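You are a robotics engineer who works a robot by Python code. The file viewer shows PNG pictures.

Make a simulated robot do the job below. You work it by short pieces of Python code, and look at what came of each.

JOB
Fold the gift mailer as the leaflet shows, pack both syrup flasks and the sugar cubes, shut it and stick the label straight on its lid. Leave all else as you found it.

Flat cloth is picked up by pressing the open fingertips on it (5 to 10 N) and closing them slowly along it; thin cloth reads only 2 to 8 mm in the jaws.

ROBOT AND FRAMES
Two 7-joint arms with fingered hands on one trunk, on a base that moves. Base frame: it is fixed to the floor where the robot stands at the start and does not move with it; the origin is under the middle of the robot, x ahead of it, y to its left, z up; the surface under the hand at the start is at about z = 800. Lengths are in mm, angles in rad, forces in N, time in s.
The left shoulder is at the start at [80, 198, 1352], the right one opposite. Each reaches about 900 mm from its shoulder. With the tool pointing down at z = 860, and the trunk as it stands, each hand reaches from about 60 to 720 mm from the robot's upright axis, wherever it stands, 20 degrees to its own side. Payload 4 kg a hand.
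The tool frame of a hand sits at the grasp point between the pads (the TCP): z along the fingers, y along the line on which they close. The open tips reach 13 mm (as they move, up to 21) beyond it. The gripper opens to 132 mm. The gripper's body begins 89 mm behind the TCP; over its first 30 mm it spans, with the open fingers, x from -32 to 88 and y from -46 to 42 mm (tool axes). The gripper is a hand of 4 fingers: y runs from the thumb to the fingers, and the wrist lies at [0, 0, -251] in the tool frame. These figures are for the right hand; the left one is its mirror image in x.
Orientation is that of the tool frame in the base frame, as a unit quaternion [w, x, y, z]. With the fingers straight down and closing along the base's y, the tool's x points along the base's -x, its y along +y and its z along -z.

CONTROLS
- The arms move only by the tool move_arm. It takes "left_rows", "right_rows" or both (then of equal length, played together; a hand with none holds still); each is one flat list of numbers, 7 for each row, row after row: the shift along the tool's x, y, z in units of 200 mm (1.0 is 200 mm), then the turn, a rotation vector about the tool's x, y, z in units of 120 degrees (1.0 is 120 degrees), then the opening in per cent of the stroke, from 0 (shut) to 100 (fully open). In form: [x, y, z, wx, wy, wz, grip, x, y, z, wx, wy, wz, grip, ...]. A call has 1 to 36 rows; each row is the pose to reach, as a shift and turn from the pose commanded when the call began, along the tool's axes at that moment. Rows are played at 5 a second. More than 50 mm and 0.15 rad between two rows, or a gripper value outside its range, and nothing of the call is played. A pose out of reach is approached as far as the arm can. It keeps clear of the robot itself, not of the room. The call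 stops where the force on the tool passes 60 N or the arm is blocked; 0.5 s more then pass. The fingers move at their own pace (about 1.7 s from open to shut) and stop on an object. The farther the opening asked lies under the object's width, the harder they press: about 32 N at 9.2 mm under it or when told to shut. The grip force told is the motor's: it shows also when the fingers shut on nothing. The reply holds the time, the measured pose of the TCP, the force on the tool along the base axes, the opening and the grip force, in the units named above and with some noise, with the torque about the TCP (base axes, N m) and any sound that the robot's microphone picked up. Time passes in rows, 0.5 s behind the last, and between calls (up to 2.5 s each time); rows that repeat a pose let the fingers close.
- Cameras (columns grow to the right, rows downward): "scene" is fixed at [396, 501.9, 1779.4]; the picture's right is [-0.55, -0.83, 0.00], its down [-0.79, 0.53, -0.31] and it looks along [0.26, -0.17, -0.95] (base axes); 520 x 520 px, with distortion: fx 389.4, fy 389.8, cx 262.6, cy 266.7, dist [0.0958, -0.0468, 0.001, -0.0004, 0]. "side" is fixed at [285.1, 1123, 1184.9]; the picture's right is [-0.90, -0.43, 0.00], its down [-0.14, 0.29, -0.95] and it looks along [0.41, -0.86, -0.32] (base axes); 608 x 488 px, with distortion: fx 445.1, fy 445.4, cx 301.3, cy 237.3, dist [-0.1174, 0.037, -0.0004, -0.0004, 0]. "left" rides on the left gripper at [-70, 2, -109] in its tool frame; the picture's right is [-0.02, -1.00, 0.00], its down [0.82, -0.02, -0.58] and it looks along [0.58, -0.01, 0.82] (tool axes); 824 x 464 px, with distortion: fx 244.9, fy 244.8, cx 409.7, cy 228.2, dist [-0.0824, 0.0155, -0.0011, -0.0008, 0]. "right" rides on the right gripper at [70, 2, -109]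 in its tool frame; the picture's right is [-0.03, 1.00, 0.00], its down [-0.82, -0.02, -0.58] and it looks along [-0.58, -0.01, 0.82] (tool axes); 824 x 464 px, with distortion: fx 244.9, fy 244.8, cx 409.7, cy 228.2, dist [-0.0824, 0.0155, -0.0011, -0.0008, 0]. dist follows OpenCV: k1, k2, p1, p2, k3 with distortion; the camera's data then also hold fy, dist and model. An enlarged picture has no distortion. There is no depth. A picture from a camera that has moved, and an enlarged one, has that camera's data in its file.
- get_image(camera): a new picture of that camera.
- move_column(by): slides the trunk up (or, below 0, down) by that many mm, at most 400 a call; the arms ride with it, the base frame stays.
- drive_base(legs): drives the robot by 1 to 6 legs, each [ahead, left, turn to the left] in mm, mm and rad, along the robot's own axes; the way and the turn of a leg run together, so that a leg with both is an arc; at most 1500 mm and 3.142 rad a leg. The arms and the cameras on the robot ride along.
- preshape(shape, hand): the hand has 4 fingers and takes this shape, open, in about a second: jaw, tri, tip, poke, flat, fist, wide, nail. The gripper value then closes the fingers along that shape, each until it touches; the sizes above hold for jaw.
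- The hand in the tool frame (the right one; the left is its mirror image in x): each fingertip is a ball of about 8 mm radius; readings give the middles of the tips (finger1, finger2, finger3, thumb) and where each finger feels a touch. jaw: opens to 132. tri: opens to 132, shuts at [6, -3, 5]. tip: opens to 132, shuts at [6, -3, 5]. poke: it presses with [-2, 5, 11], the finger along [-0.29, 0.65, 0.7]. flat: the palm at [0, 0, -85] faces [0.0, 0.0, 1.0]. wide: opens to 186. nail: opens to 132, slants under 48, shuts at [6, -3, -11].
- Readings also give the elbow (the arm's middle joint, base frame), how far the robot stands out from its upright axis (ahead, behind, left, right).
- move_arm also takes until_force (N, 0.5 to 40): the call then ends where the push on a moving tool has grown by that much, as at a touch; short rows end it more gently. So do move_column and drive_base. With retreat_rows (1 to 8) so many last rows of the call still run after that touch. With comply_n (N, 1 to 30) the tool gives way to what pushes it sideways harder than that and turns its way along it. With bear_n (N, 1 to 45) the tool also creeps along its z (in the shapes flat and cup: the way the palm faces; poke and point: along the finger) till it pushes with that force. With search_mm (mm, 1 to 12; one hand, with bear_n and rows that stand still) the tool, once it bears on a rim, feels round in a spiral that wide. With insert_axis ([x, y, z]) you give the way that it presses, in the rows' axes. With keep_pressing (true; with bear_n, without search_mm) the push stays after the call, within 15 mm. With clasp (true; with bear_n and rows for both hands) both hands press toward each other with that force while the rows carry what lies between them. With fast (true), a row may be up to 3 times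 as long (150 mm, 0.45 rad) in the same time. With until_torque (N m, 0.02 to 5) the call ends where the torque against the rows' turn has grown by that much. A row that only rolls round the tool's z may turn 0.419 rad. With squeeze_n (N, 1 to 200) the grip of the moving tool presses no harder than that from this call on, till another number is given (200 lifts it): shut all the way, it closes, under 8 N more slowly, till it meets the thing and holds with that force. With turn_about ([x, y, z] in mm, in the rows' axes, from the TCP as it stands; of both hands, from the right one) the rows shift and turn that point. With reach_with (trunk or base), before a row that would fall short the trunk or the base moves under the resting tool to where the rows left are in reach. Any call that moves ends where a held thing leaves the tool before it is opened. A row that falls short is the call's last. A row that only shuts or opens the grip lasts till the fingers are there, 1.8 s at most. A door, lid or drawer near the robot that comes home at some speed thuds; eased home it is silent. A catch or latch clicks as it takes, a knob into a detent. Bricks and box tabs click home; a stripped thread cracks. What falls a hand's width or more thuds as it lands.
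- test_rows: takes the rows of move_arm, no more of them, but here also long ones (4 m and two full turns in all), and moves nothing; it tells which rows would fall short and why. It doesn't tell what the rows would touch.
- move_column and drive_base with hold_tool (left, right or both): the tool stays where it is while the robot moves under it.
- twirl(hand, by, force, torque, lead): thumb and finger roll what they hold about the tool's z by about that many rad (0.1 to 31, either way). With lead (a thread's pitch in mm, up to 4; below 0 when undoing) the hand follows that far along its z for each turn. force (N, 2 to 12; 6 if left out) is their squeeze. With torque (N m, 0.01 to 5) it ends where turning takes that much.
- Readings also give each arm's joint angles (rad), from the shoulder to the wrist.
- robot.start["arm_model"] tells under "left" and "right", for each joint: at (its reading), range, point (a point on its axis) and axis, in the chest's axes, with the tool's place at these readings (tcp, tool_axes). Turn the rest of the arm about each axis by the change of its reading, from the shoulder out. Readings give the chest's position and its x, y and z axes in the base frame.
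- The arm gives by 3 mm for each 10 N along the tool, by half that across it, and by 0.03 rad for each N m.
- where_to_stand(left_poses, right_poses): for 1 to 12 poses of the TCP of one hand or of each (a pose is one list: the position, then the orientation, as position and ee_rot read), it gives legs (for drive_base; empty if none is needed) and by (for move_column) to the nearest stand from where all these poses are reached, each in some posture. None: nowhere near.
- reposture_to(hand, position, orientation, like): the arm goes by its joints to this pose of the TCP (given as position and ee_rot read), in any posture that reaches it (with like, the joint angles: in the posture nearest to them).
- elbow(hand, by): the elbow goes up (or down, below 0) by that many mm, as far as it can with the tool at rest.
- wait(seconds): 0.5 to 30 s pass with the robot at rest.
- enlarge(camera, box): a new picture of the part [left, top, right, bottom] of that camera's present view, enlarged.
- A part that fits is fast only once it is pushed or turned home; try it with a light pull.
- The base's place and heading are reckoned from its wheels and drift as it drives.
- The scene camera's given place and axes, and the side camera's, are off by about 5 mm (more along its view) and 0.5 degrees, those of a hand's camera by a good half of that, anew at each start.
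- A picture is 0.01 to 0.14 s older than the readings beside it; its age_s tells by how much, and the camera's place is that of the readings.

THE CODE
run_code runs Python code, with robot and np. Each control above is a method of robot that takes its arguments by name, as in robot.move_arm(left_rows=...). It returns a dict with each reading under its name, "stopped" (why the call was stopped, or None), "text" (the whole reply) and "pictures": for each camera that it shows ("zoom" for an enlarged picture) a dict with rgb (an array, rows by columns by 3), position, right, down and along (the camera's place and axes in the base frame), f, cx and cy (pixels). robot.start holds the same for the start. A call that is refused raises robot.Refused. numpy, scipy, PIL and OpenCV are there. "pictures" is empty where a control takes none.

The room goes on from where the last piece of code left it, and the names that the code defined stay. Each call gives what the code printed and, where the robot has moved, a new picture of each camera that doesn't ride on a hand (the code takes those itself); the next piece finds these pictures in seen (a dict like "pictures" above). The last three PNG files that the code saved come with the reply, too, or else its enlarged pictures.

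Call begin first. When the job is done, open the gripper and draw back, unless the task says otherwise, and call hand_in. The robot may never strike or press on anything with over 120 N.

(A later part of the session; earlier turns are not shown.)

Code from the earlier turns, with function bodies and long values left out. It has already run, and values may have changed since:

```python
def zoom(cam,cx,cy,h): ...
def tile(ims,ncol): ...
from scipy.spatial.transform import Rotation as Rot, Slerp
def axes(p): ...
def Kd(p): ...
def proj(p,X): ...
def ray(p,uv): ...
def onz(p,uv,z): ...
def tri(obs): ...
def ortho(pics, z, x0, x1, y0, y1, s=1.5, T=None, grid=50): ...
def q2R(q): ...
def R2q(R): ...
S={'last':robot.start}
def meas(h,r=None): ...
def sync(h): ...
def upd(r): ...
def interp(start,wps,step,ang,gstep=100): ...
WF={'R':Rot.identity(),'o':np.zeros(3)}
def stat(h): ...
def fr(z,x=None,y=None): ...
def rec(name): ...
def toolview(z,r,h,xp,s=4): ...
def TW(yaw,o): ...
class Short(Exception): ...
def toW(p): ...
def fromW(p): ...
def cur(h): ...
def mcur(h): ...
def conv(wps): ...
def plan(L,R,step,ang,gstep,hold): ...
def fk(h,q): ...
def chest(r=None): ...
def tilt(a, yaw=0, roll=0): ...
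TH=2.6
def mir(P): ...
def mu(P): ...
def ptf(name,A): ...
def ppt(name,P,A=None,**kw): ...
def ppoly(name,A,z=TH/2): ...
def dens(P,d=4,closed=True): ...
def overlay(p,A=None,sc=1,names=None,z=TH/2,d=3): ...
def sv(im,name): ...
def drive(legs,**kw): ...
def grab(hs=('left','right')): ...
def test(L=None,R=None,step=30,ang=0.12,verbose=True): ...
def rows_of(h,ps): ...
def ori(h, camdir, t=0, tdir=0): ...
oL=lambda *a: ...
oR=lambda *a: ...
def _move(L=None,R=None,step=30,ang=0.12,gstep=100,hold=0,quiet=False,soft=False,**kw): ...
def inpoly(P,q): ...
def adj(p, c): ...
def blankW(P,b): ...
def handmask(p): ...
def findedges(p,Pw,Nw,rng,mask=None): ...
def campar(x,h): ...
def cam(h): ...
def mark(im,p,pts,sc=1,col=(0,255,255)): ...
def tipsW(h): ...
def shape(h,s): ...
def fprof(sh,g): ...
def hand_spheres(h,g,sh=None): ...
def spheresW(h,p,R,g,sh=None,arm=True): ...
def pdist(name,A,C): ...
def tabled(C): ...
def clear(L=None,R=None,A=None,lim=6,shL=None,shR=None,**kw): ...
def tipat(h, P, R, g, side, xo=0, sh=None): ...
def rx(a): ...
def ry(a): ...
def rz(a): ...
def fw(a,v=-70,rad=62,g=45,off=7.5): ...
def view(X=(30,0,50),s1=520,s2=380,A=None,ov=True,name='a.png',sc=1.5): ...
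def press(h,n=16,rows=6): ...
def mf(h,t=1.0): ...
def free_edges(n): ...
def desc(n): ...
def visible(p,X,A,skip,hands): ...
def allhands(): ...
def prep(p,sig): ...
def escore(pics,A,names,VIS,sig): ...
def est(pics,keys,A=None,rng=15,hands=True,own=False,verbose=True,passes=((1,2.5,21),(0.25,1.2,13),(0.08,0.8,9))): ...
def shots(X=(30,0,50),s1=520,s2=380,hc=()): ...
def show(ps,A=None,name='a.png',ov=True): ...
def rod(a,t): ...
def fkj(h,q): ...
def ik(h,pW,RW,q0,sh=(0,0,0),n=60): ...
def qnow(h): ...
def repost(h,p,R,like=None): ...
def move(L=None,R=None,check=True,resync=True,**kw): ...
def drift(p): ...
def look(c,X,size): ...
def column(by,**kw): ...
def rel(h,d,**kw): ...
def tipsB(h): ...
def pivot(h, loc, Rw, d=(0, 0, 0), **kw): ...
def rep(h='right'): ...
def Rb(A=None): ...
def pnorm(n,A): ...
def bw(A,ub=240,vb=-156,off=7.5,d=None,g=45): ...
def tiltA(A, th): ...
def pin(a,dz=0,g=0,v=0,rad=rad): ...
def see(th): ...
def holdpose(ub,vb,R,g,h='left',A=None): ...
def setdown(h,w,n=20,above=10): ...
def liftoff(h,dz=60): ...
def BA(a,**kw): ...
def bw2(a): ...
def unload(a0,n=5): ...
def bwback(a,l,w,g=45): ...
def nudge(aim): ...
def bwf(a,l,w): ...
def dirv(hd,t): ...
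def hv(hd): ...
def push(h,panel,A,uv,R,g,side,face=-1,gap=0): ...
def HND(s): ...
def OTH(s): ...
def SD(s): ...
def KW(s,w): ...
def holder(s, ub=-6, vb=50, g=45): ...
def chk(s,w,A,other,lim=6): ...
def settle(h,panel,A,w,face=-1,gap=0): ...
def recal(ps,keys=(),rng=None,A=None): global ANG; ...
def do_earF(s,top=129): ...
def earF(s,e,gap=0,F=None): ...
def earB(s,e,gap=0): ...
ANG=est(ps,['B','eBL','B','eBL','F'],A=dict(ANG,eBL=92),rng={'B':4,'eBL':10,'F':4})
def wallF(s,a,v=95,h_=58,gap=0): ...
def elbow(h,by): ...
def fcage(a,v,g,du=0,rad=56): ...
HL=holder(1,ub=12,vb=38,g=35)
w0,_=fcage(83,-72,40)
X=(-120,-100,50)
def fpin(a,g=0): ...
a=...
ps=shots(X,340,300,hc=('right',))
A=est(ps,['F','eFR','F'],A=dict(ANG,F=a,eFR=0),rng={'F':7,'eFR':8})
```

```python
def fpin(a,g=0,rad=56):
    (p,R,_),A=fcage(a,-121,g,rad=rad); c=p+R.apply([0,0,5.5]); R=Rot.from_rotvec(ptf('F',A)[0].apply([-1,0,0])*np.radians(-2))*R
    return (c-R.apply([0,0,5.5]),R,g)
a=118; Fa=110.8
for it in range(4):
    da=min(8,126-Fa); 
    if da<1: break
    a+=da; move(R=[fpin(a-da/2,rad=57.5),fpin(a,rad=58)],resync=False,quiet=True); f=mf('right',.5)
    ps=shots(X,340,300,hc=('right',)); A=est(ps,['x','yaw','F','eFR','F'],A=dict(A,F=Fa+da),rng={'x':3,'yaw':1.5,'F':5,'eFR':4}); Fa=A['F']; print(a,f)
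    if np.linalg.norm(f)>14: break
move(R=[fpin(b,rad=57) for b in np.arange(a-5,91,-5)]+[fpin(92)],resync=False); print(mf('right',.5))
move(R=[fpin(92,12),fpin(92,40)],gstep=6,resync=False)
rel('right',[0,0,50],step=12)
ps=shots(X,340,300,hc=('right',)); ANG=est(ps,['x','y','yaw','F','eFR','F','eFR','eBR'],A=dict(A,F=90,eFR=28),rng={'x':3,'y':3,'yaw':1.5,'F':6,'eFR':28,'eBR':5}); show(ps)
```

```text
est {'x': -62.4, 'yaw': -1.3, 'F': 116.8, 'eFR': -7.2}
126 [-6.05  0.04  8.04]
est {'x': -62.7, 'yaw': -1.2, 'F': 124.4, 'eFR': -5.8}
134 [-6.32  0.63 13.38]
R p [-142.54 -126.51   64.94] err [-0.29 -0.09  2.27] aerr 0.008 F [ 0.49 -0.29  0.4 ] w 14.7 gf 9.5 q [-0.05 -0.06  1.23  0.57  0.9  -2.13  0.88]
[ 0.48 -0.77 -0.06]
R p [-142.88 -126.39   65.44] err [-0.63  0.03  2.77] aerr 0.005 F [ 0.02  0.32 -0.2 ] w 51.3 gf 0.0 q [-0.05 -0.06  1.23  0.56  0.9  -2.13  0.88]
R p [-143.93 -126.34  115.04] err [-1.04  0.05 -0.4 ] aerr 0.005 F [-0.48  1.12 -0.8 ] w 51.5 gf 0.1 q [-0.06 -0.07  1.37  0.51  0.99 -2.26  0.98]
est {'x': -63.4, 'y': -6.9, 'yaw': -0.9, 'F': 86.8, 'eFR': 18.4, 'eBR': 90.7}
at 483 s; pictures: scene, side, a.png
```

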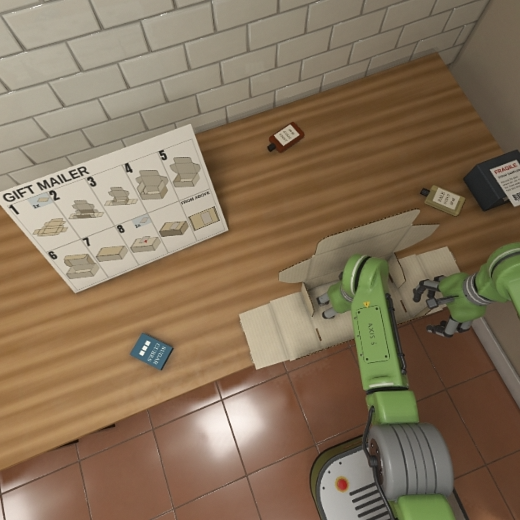

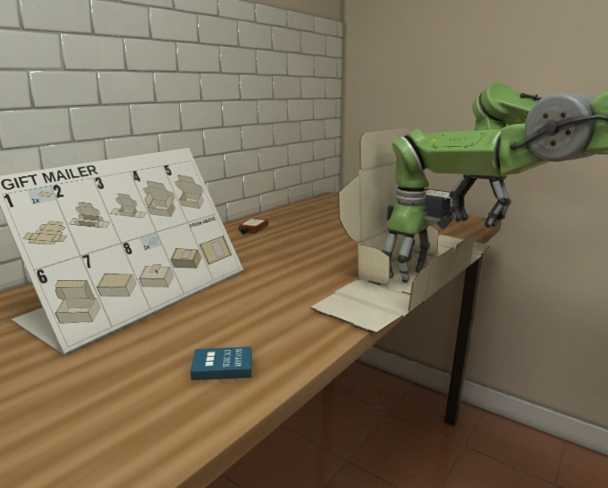

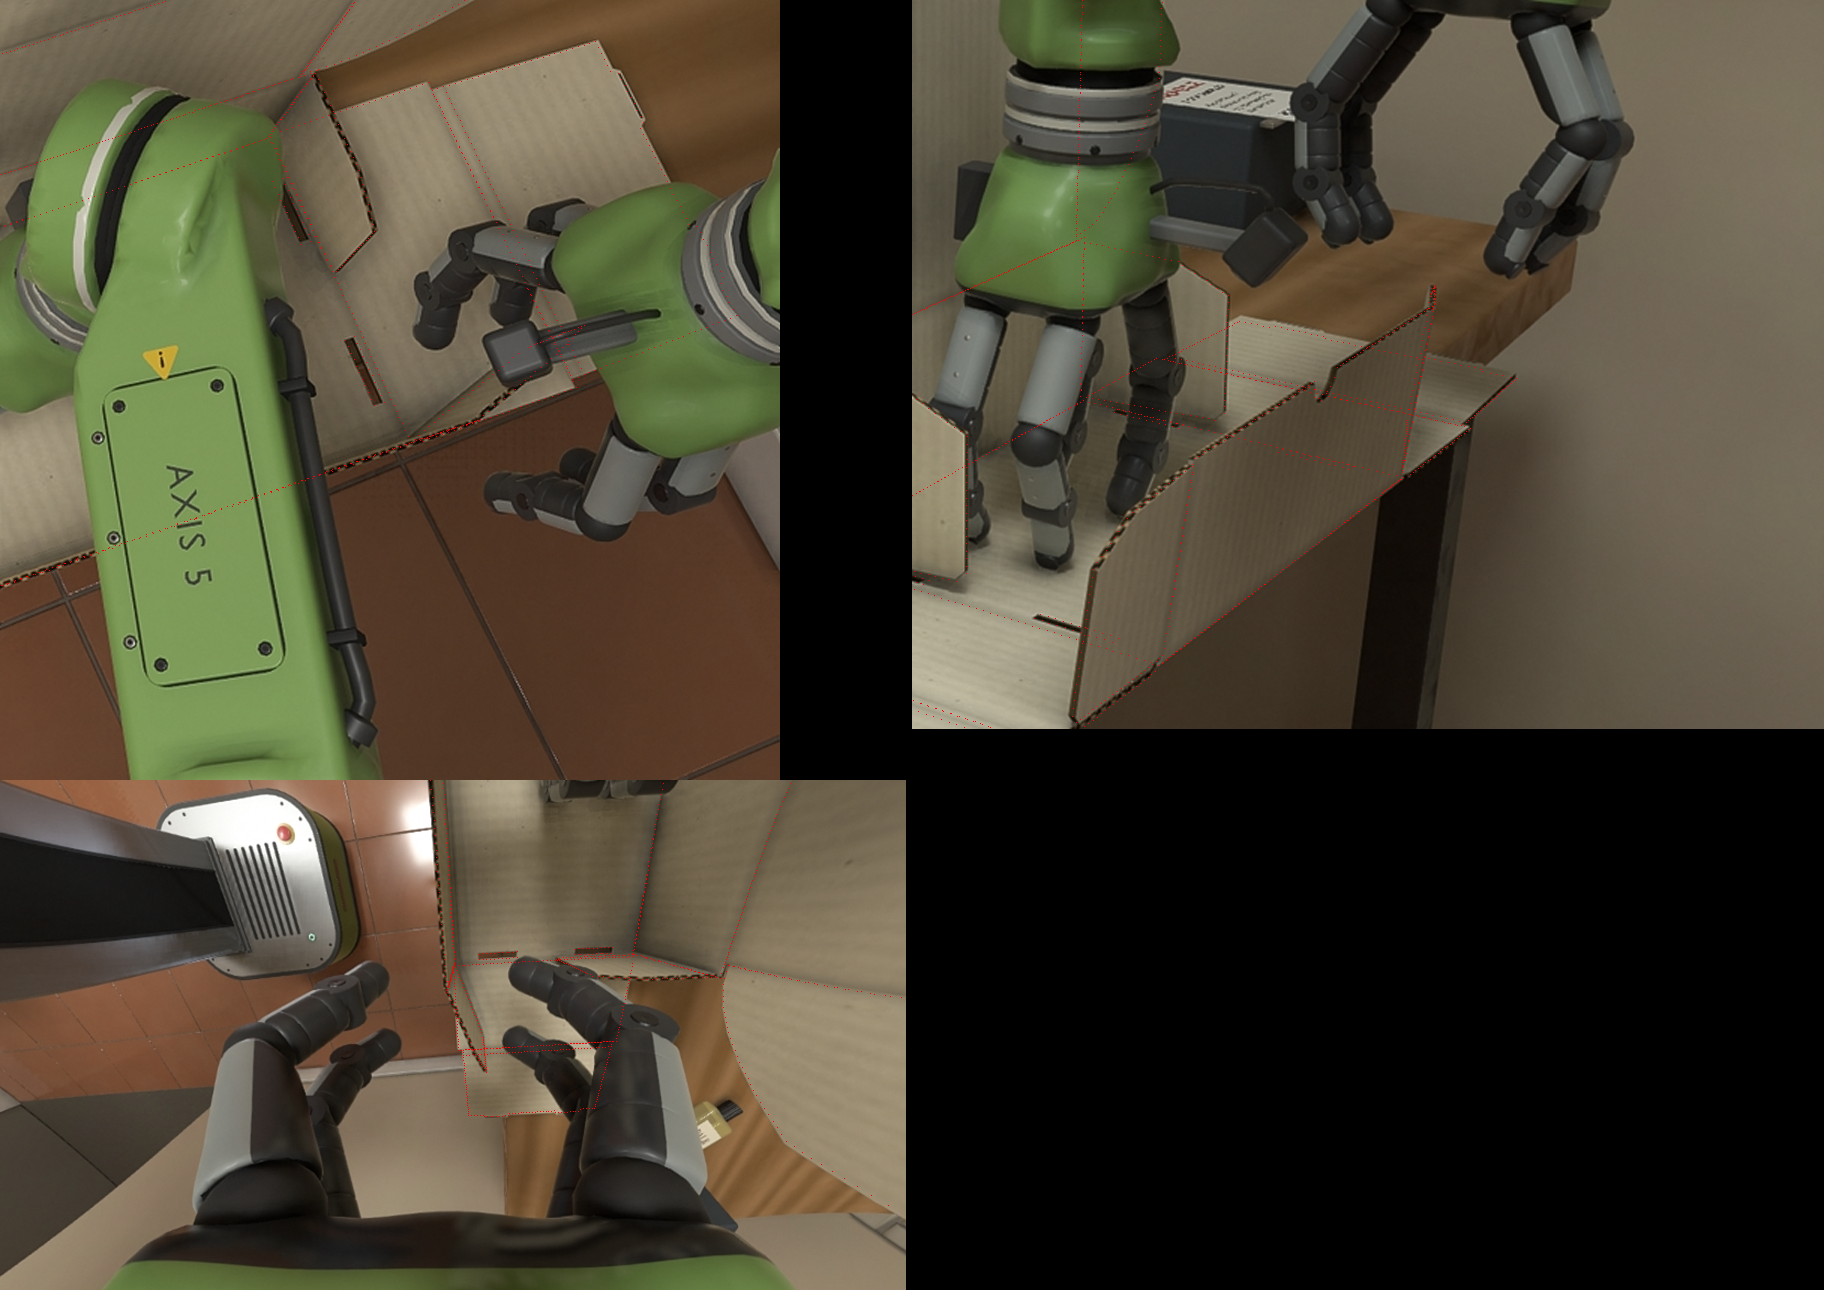

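```python
move(R=[fpin(89,30,57)],step=12)
move(R=[fpin(88,10,57),fpin(88,0,57)],hold=2,gstep=10,resync=False,quiet=True)
move(R=[fpin(b,rad=np.interp(b,[90,135],[57,61])) for b in np.arange(92,133,5)],resync=False,quiet=True); a=132; print(mf('right',.5))
A=dict(ANG,F=124,eFR=-4)
for it in range(4):
    ps=shots(X,340,300,hc=('right',)); A=est(ps,['x','yaw','F','eFR','F'],A=A,rng={'x':3,'yaw':1.5,'F':5,'eFR':5}); da=min(6,129.3-A['F'])
    if da<0.8: break
    a+=da*1.1; move(R=[fpin(a,rad=np.interp(a,[90,135,145],[57,61,63]))],resync=False,quiet=True,step=3); f=mf('right',.5); print(a,f); A['F']+=da
    if np.linalg.norm(f)>16: break
mf('right',1)
move(R=[fpin(b,rad=np.interp(b,[90,135],[57,61])) for b in np.arange(a-5,97,-5)]+[fpin(96,rad=57)],resync=False); print(mf('right',.5))
move(R=[fpin(95,12,57),fpin(94,40,57)],gstep=6,resync=False)
rel('right',[0,0,50],step=12)
ps=shots(X,340,300,hc=('right',)); ANG=est(ps,['x','y','yaw','F','eFR','F','eFR','eBR'],A=dict(A,F=90,eFR=18),rng={'x':3,'y':3,'yaw':1.5,'F':6,'eFR':15,'eBR':5}); show(ps)
```

```text
R p [-142.96 -128.16   63.84] err [ 0.25 -0.59  0.15] aerr 0.005 F [-0.36 -0.19 -0.7 ] w 39.1 gf 0.0 q [-0.05 -0.09  1.24  0.57  0.89 -2.1   0.85]
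[-10.22   0.27   9.56]
est {'x': -60.3, 'yaw': -0.0, 'F': 125.0, 'eFR': -5.5}
136.73000000000002 [-8.28  0.05  4.68]
est {'x': -58.9, 'yaw': 0.4, 'F': 127.5, 'eFR': -6.5}
138.70083333333335 [-9.01  0.13  5.14]
est {'x': -58.8, 'yaw': 0.5, 'F': 129.9, 'eFR': -5.3}
R p [-134.49 -129.44   62.14] err [ 1.52 -1.78 -1.25] aerr 0.009 F [ 0.53 -2.13  0.1 ] w 1.7 gf 13.6 q [-0.05  0.02  1.16  0.56  0.93 -2.17  0.89]
[ 0.37 -2.64 -0.15]
R p [-136.85 -127.87   62.94] err [ 1.22 -0.23 -0.62] aerr 0.004 F [-0.29  0.75  0.3 ] w 52.7 gf 0.1 q [-0.05 -0.01  1.17  0.57  0.93 -2.17  0.89]
R p [-136.46 -126.95  112.74] err [ 0.39  0.92 -0.2 ] aerr 0.005 F [ 0.22 -0.05  0.  ] w 52.7 gf 0.1 q [-0.05 -0.01  1.32  0.52  1.02 -2.3   0.99]
est {'x': -59.3, 'y': -8.2, 'yaw': 0.6, 'F': 89.5, 'eFR': 14.4, 'eBR': 90.6}
at 500 s; pictures: scene, side, a.png
```

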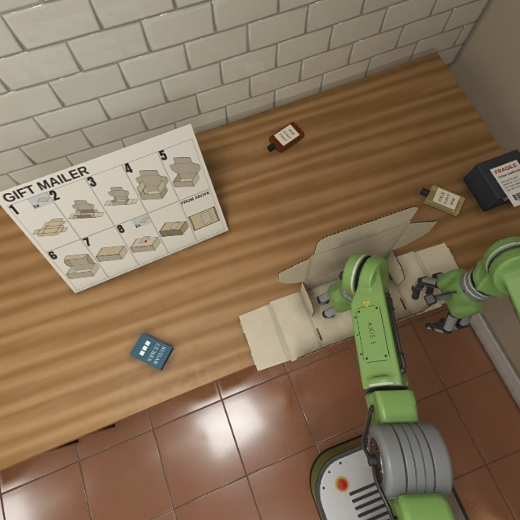

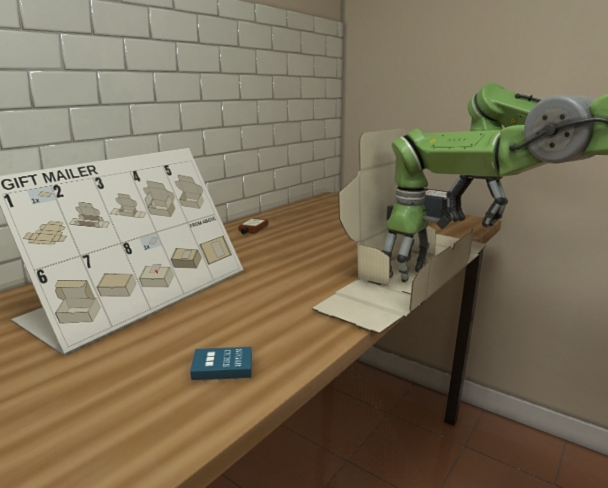

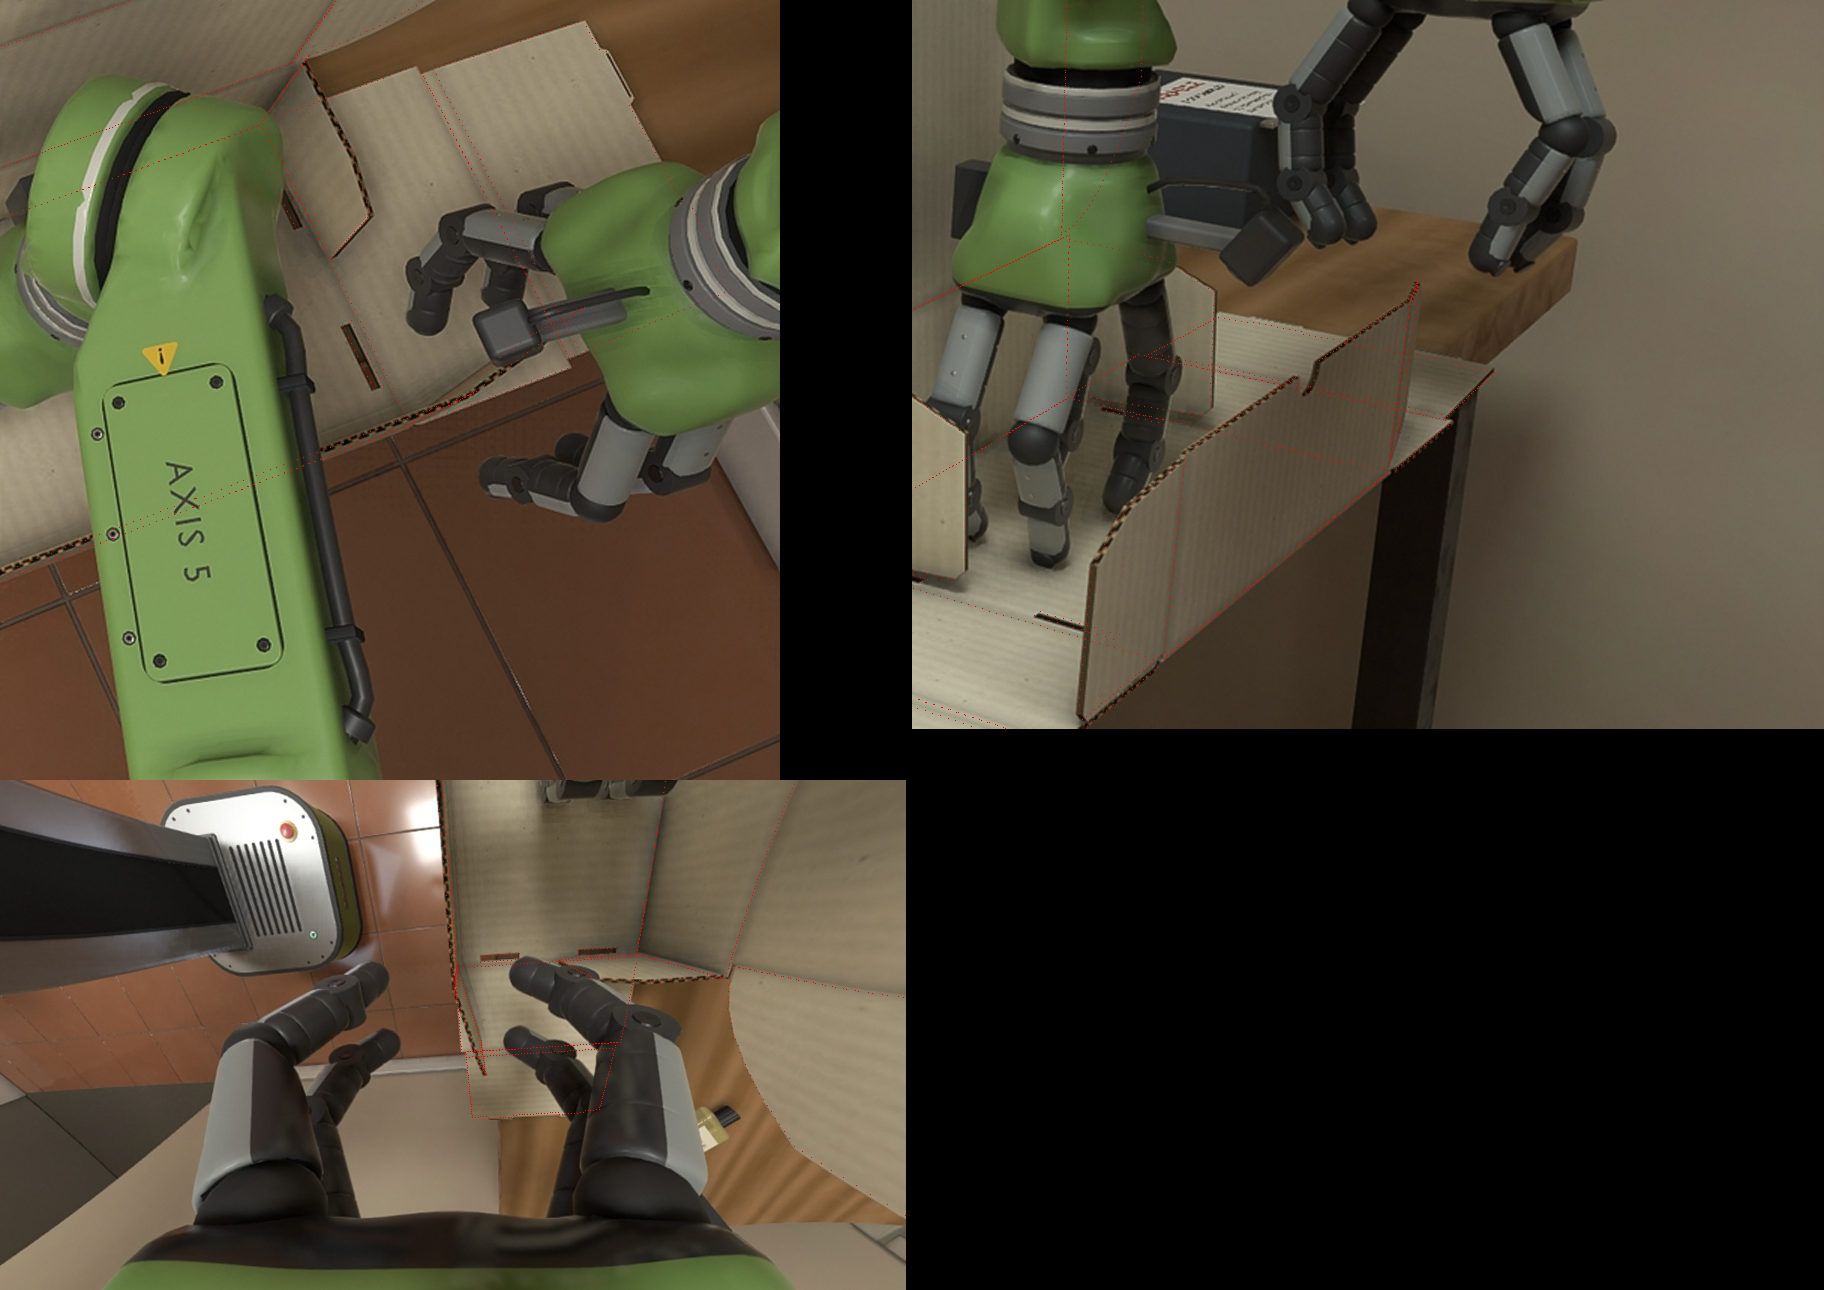

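```python
def earF(s,e,gap=0,F=None):
    nm='eF'+SD(s); A=dict(ANG,F=np.interp(e,[60,110],[90,85]) if F is None else F,**{nm:e}); hd=np.interp(e,[0,60,125],[66,80,92]); t=np.interp(e,[0,60,125],[42,54,57])
    R=Rb()*fr(dirv(-s*hd,t),y=hv(-s*(hd-90)))
    w=push(HND(s),nm,A,(-76.7-np.interp(e,[60,110],[29,26]),s*(118.3+np.interp(e,[0,50,90],[62,54,44]))),R,0,0)
    return settle(HND(s),nm,A,w,gap=gap),A
def do_earF(s,e0,top=131):
    h=HND(s); w,_=earF(s,e0,12); X=(-80,s*100,50); nm='eF'+SD(s)
    move(**KW(s,[(w[0]+[-12,s*15,75],w[1],0),(w[0]+[-8,s*10,0],w[1],0)]),squeeze_n=5,step=15); move(**KW(s,[w,earF(s,e0)[0]]),step=6,quiet=True)
    prev=e0
    for e in(35,60,90):
        move(**KW(s,[earF(s,b)[0] for b in np.arange(prev+5,e+1,5)]),resync=False,quiet=True); prev=e; print(e,mf(h,.5),S['last'].get(h+'_touch'))
    move(**KW(s,[earF(s,b)[0] for b in list(np.arange(95,top-2,4))+[top]]),resync=False,quiet=True); print(mf(h,1),S['last'].get(h+'_touch'))
    ps=shots(X,340,300,hc=(h,)); A=est(ps,['F',nm,'F'],A=dict(ANG,F=85,**{nm:top-2}),rng={'F':6,nm:12})
    move(**KW(s,[earF(s,b)[0] for b in np.arange(top-6,78,-7)]),resync=False,quiet=True)
    p,R,g=cur(h); move(**KW(s,[(p+[0,s*35,10],None,None)]))
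    ps=shots(X,340,300,hc=(h,)); A=est(ps,['F',nm,'F',nm,'eB'+SD(s),'B'],A=dict(A,**{nm:90}),rng={'F':5,nm:12,'eB'+SD(s):5,'B':3}); show(ps,A); return A
move(R=[([-170,-170,120],None,0)],squeeze_n=5)
ANG=do_earF(-1,10)
```

```text
R p [-170.8  -169.75  118.84] err [-0.8   0.25 -1.16] aerr 0.004 F [ 0.05  0.22 -0.4 ] w 33.8 gf 0.0 q [ 0.04 -0.21  1.49  0.58  1.07 -2.38  0.96]
R p [-172.6  -208.34   36.54] err [ 0.17 -0.59  2.15] aerr 0.006 F [-0.82  0.   -0.2 ] w 0.0 gf 4.9 q [ 0.44 -0.3   1.23  0.61  1.4  -1.95  0.56]
35 [-0.25 -0.22  0.07] None
60 [-0.3  -1.05  0.06] None
90 [ 0.09 -0.75 -0.3 ] None
[ 0.73 -1.09  0.35] None
est {'F': 90.7, 'eFR': 127.3}
R p [ -94.94 -191.2    44.94] err [-1.83  0.08  1.07] aerr 0.003 F [-1.31 -0.12 -0.4 ] w 0.0 gf 4.4 q [ 0.39  0.51  0.61  0.18  1.58 -2.02  0.27]
est {'F': 90.5, 'eFR': 95.5, 'eBR': 92.7, 'B': 86.3}
at 519 s; pictures: scene, side, a.png
```

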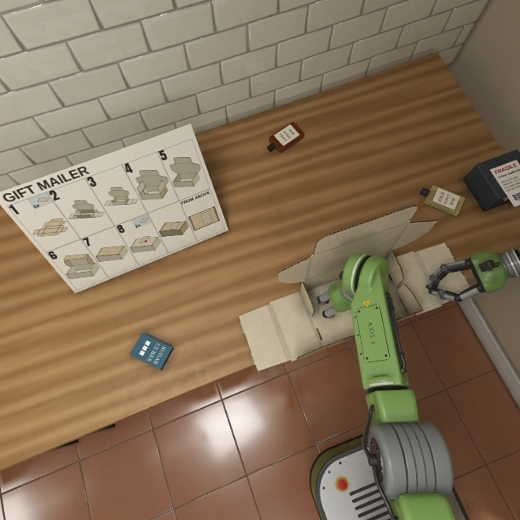

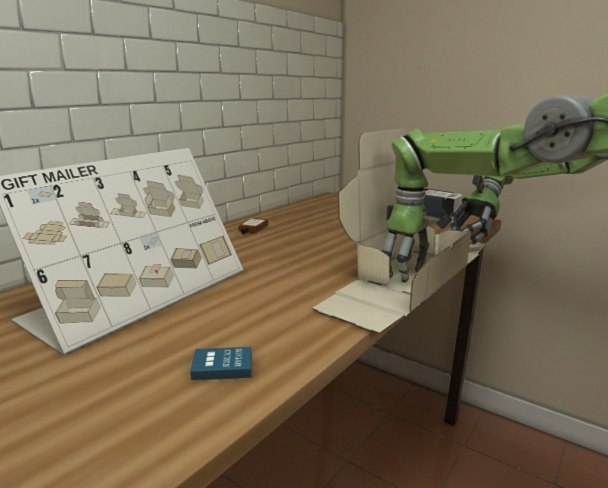

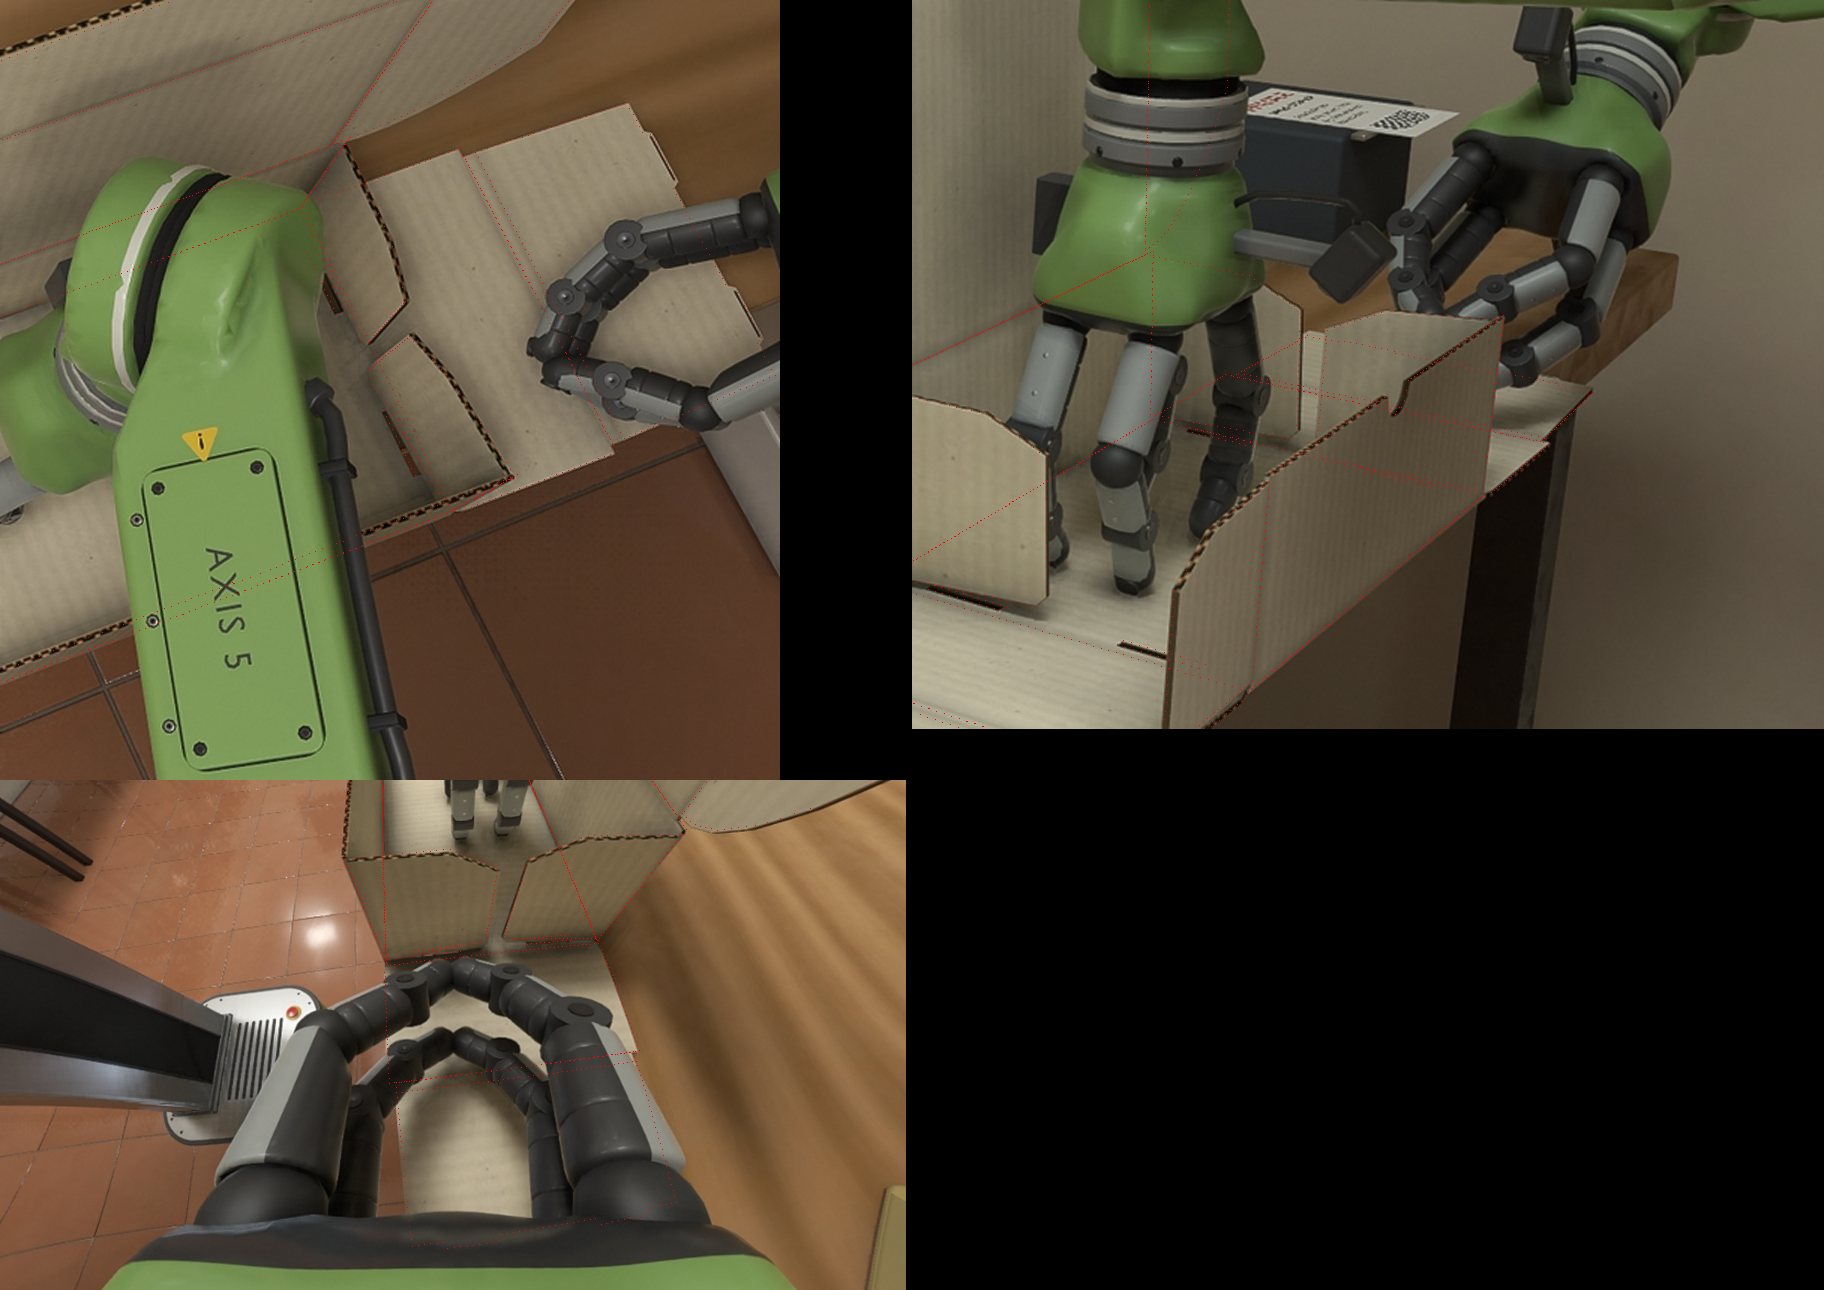

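```python
def swap(s,park,ub=4,vb=38,g=35,n=24):
    # hand of side s becomes the holder; the other goes to park (list of waypoints)
    h=HND(s); o=OTH(s); liftoff(o,125); H=holder(s,ub,vb,g); p,R,_=cur(h)
    move(**{SD(-s):[([-85,-s*200,140],ori(o,s*130),None)]+park,SD(s):[(np.array([-100,s*200,max(140,p[2])]),R,g),([-90,s*160,140],ori(h,-s*150),g)]})
    move(**KW(s,[(H[0]+[-5,0,118],H[1],g)])); setdown(h,H,n); return H
def earF(s,e,gap=0,F=None):
    nm='eF'+SD(s); A=dict(ANG,F=np.interp(e,[60,110],[90,89]) if F is None else F,**{nm:e}); hd=np.interp(e,[0,60,125],[66,80,92]); t=np.interp(e,[0,60,125],[42,54,57])
    R=Rb()*fr(dirv(-s*hd,t),y=hv(-s*(hd-90)))
    w=push(HND(s),nm,A,(-76.7-np.interp(e,[60,110],[29,28]),s*(118.3+np.interp(e,[0,50,90],[62,54,44]))),R,0,0)
    return settle(HND(s),nm,A,w,gap=gap),A
HR=swap(-1,[([-130,210,135],oL(-80,20,-70),0)])
ps=shots((-60,60,60),460,360,hc=('left','right')); ANG=est(ps,['x','y','yaw','F','B','eFL'],rng={'x':3,'y':3,'yaw':1,'F':3,'B':3,'eFL':6})
ANG=do_earF(1,-2,top=128)
```

```text
L p [-129.68  209.74  131.04] err [ 0.32 -0.26 -3.96] aerr 0.006 F [-0.39  0.73  0.6 ] w 0.2 gf 5.0 q [ 0.2  -0.13  1.69  0.15  1.01 -2.01  0.68]
R p [ -90.09 -160.71  139.04] err [-0.09 -0.71 -0.96] aerr 0.004 F [-0.22 -0.36 -0.5 ] w 46.7 gf 0.0 q [-0.06  0.27  1.04  0.6   0.95 -2.46 -0.03]
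R p [-60.03 -45.9  134.74] err [-0.12  0.29  0.96] aerr 0.004 F [-0.68  0.24  0.4 ] w 46.7 gf 0.0 q [-0.27  0.56  0.73  0.55  0.85 -2.32 -0.44]
R p [-54.21 -44.44  14.14] err [0. 0. 0.] aerr 0.000 F [-9.14 -1.36 25.  ] w 46.3 gf 0.0 q [-0.26  0.68  0.34  0.52  0.59 -1.86 -0.71]
est {'x': -57.5, 'y': -7.5, 'yaw': 0.5, 'F': 90.9, 'B': 86.6, 'eFL': -2.6}
L p [-185.66  184.21   34.14] err [ 0.81  0.43 -0.38] aerr 0.007 F [ 0.29 -0.75  0.5 ] w 0.2 gf 5.1 q [ 0.37 -0.49  1.46  0.52  1.29 -1.77  0.53]
35 [-0.21  0.97  0.49] [[-23.1, 27.1, -2.6], None, None, None]
60 [-0.56  0.66 -0.17] None
90 [-0.27  1.13  0.45] None
[-0.24  0.92  0.35] [[-20.1, 32.9, -11.6], None, None, None]
est {'F': 90.7, 'eFL': 126.1}
L p [-94.71 177.46  42.34] err [-0.8   0.06 -1.12] aerr 0.003 F [-0.7  -0.07  0.5 ] w 0.2 gf 5.2 q [ 0.35  0.43  0.68  0.2   1.57 -1.96  0.3 ]
est {'F': 89.8, 'eFL': 87.9, 'eBL': 90.7, 'B': 85.5}
at 550 s; pictures: scene, side, a.png
```

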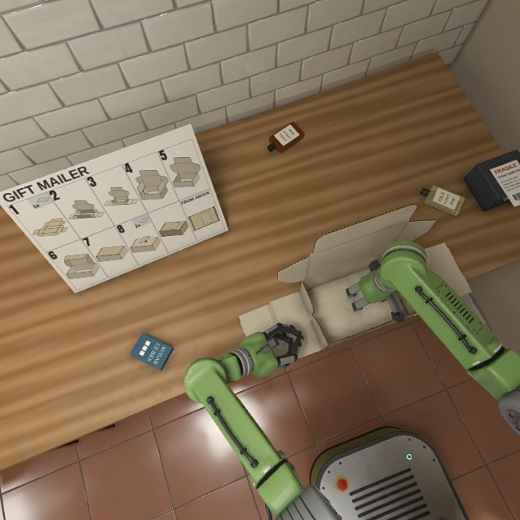

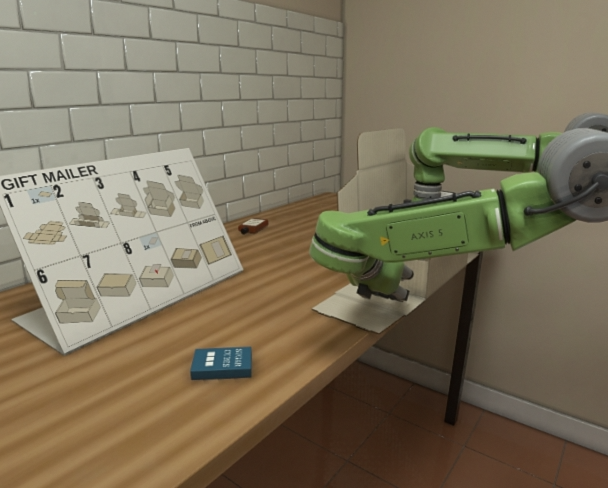

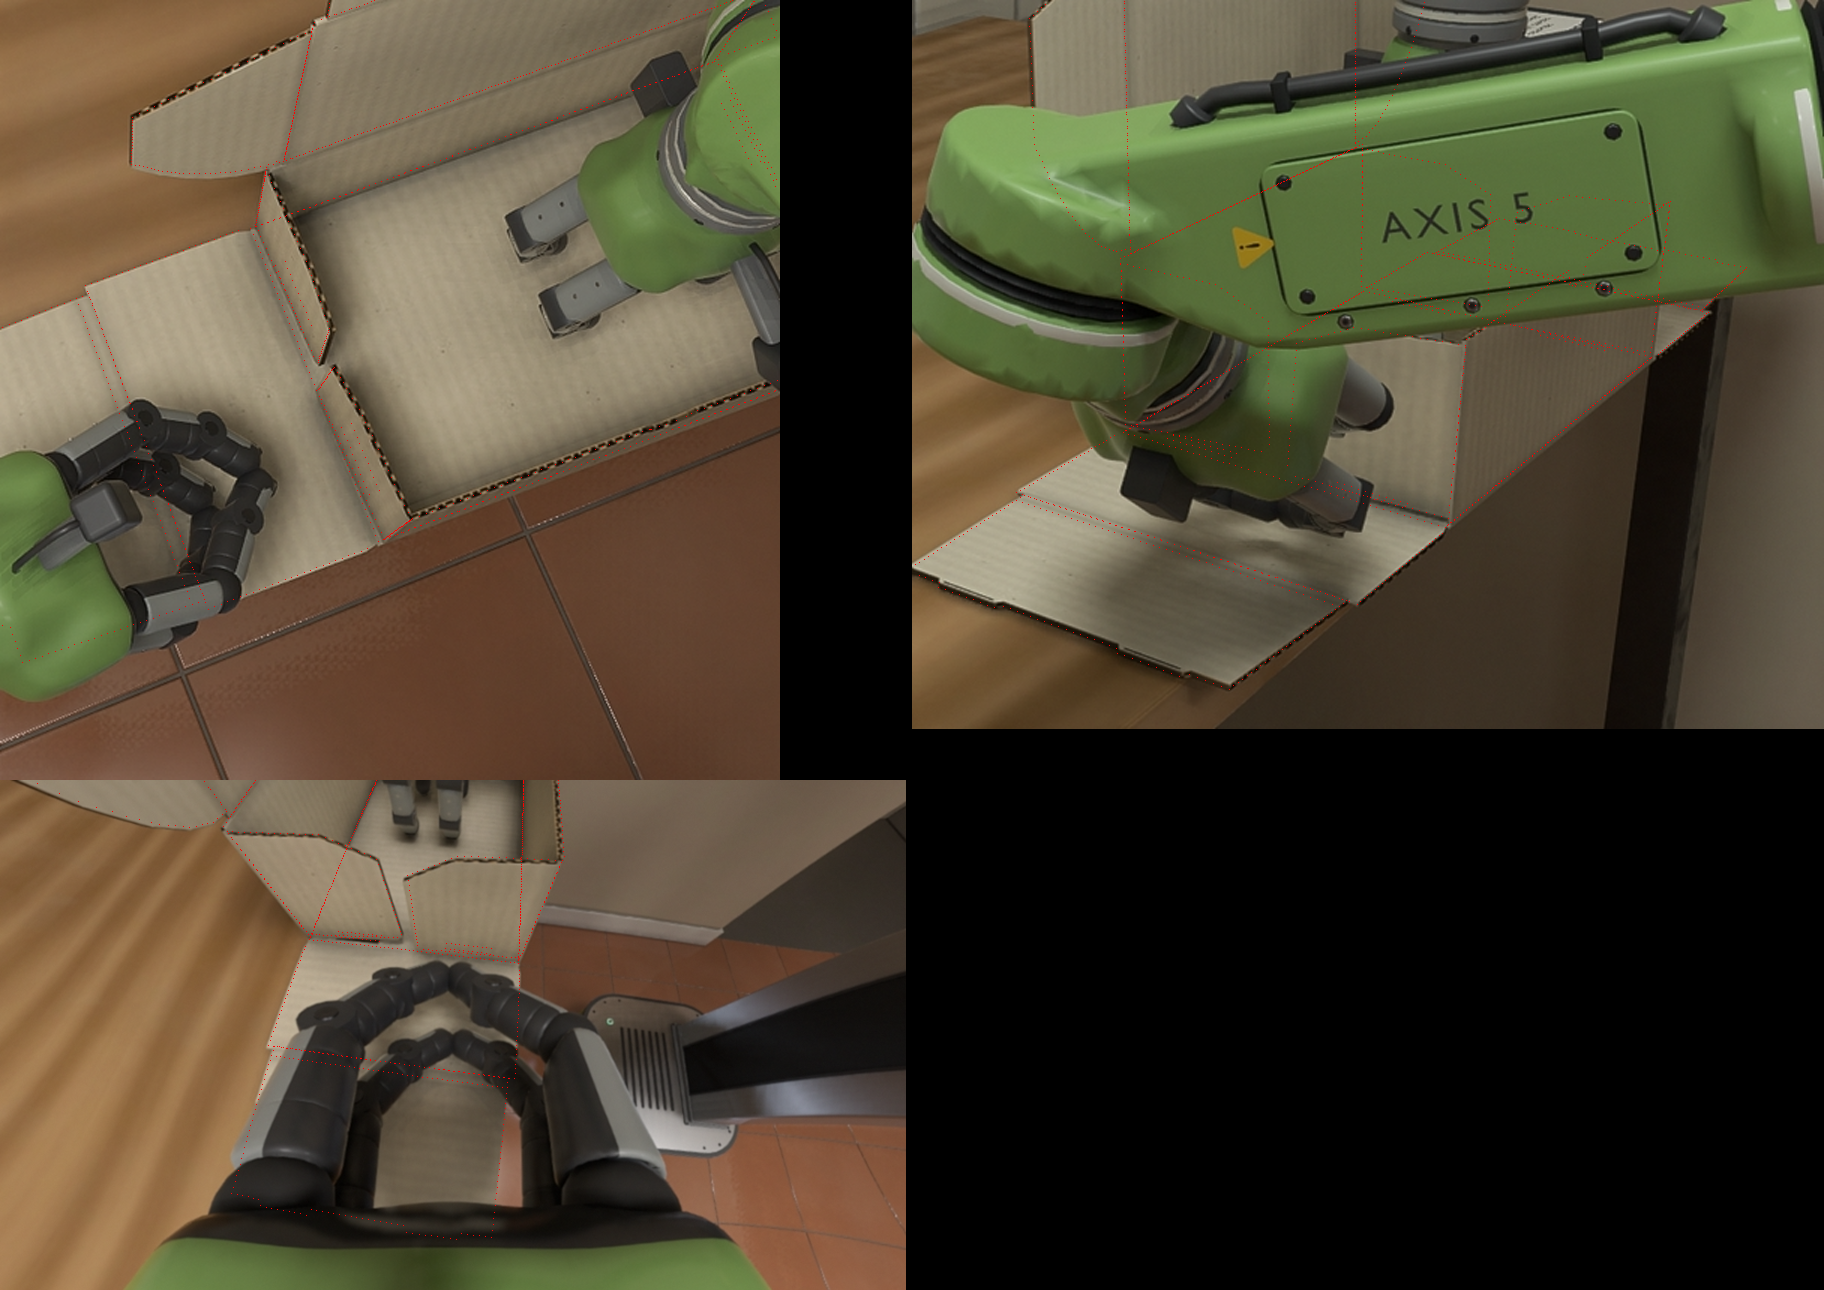

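```python
move(L=[earF(1,84)[0]],step=12,quiet=True)
move(L=[earF(1,b)[0] for b in list(np.arange(90,130,6))+[132]],resync=False,quiet=True); mf('left',1)
move(L=[earF(1,b)[0] for b in np.arange(125,78,-7)],resync=False,quiet=True)
p,R,g=cur('left'); move(L=[(p+[0,35,15],None,None),([-130,215,130],oL(-80,15,-70),45)])
sync('right'); p=cur('right')[0]
move(R=[(p+[-13,0,0],None,None)],step=2,bear_n=20,keep_pressing=True,resync=False,hold=2)
ps=shots((-70,60,60),480,360,hc=('left','right')); ANG=est(ps,['x','y','yaw','x','F','B','eFL','eBL'],A=dict(ANG,x=ANG['x']-8,eFL=91),rng={'x':6,'y':3,'yaw':1,'F':3,'B':3,'eFL':5,'eBL':5}); show(ps)
Tm=(WF['R'].as_matrix(),WF['o'])
sv(ortho([ps[2]],0,-160,-60,150,400,4,T=Tm,grid=20),'b.png')
```

```text
L p [-129.53  213.28  131.14] err [ 0.47 -1.72  1.14] aerr 0.006 F [ 0.56 -1.41  0.5 ] w 54.8 gf 0.0 q [ 0.16 -0.09  1.49  0.41  1.03 -2.18  0.83]
R p [-62.35 -45.24  15.24] err [0. 0. 0.] aerr 0.000 F [ 6.74 -1.41 20.4 ] w 47.0 gf 0.1 q [-0.27  0.59  0.43  0.58  0.62 -1.92 -0.67]
est {'x': -60.2, 'y': -7.3, 'yaw': 0.5, 'F': 92.1, 'B': 85.5, 'eFL': 95.5, 'eBL': 91.1}
at 561 s; pictures: scene, side, a.png, b.png
```

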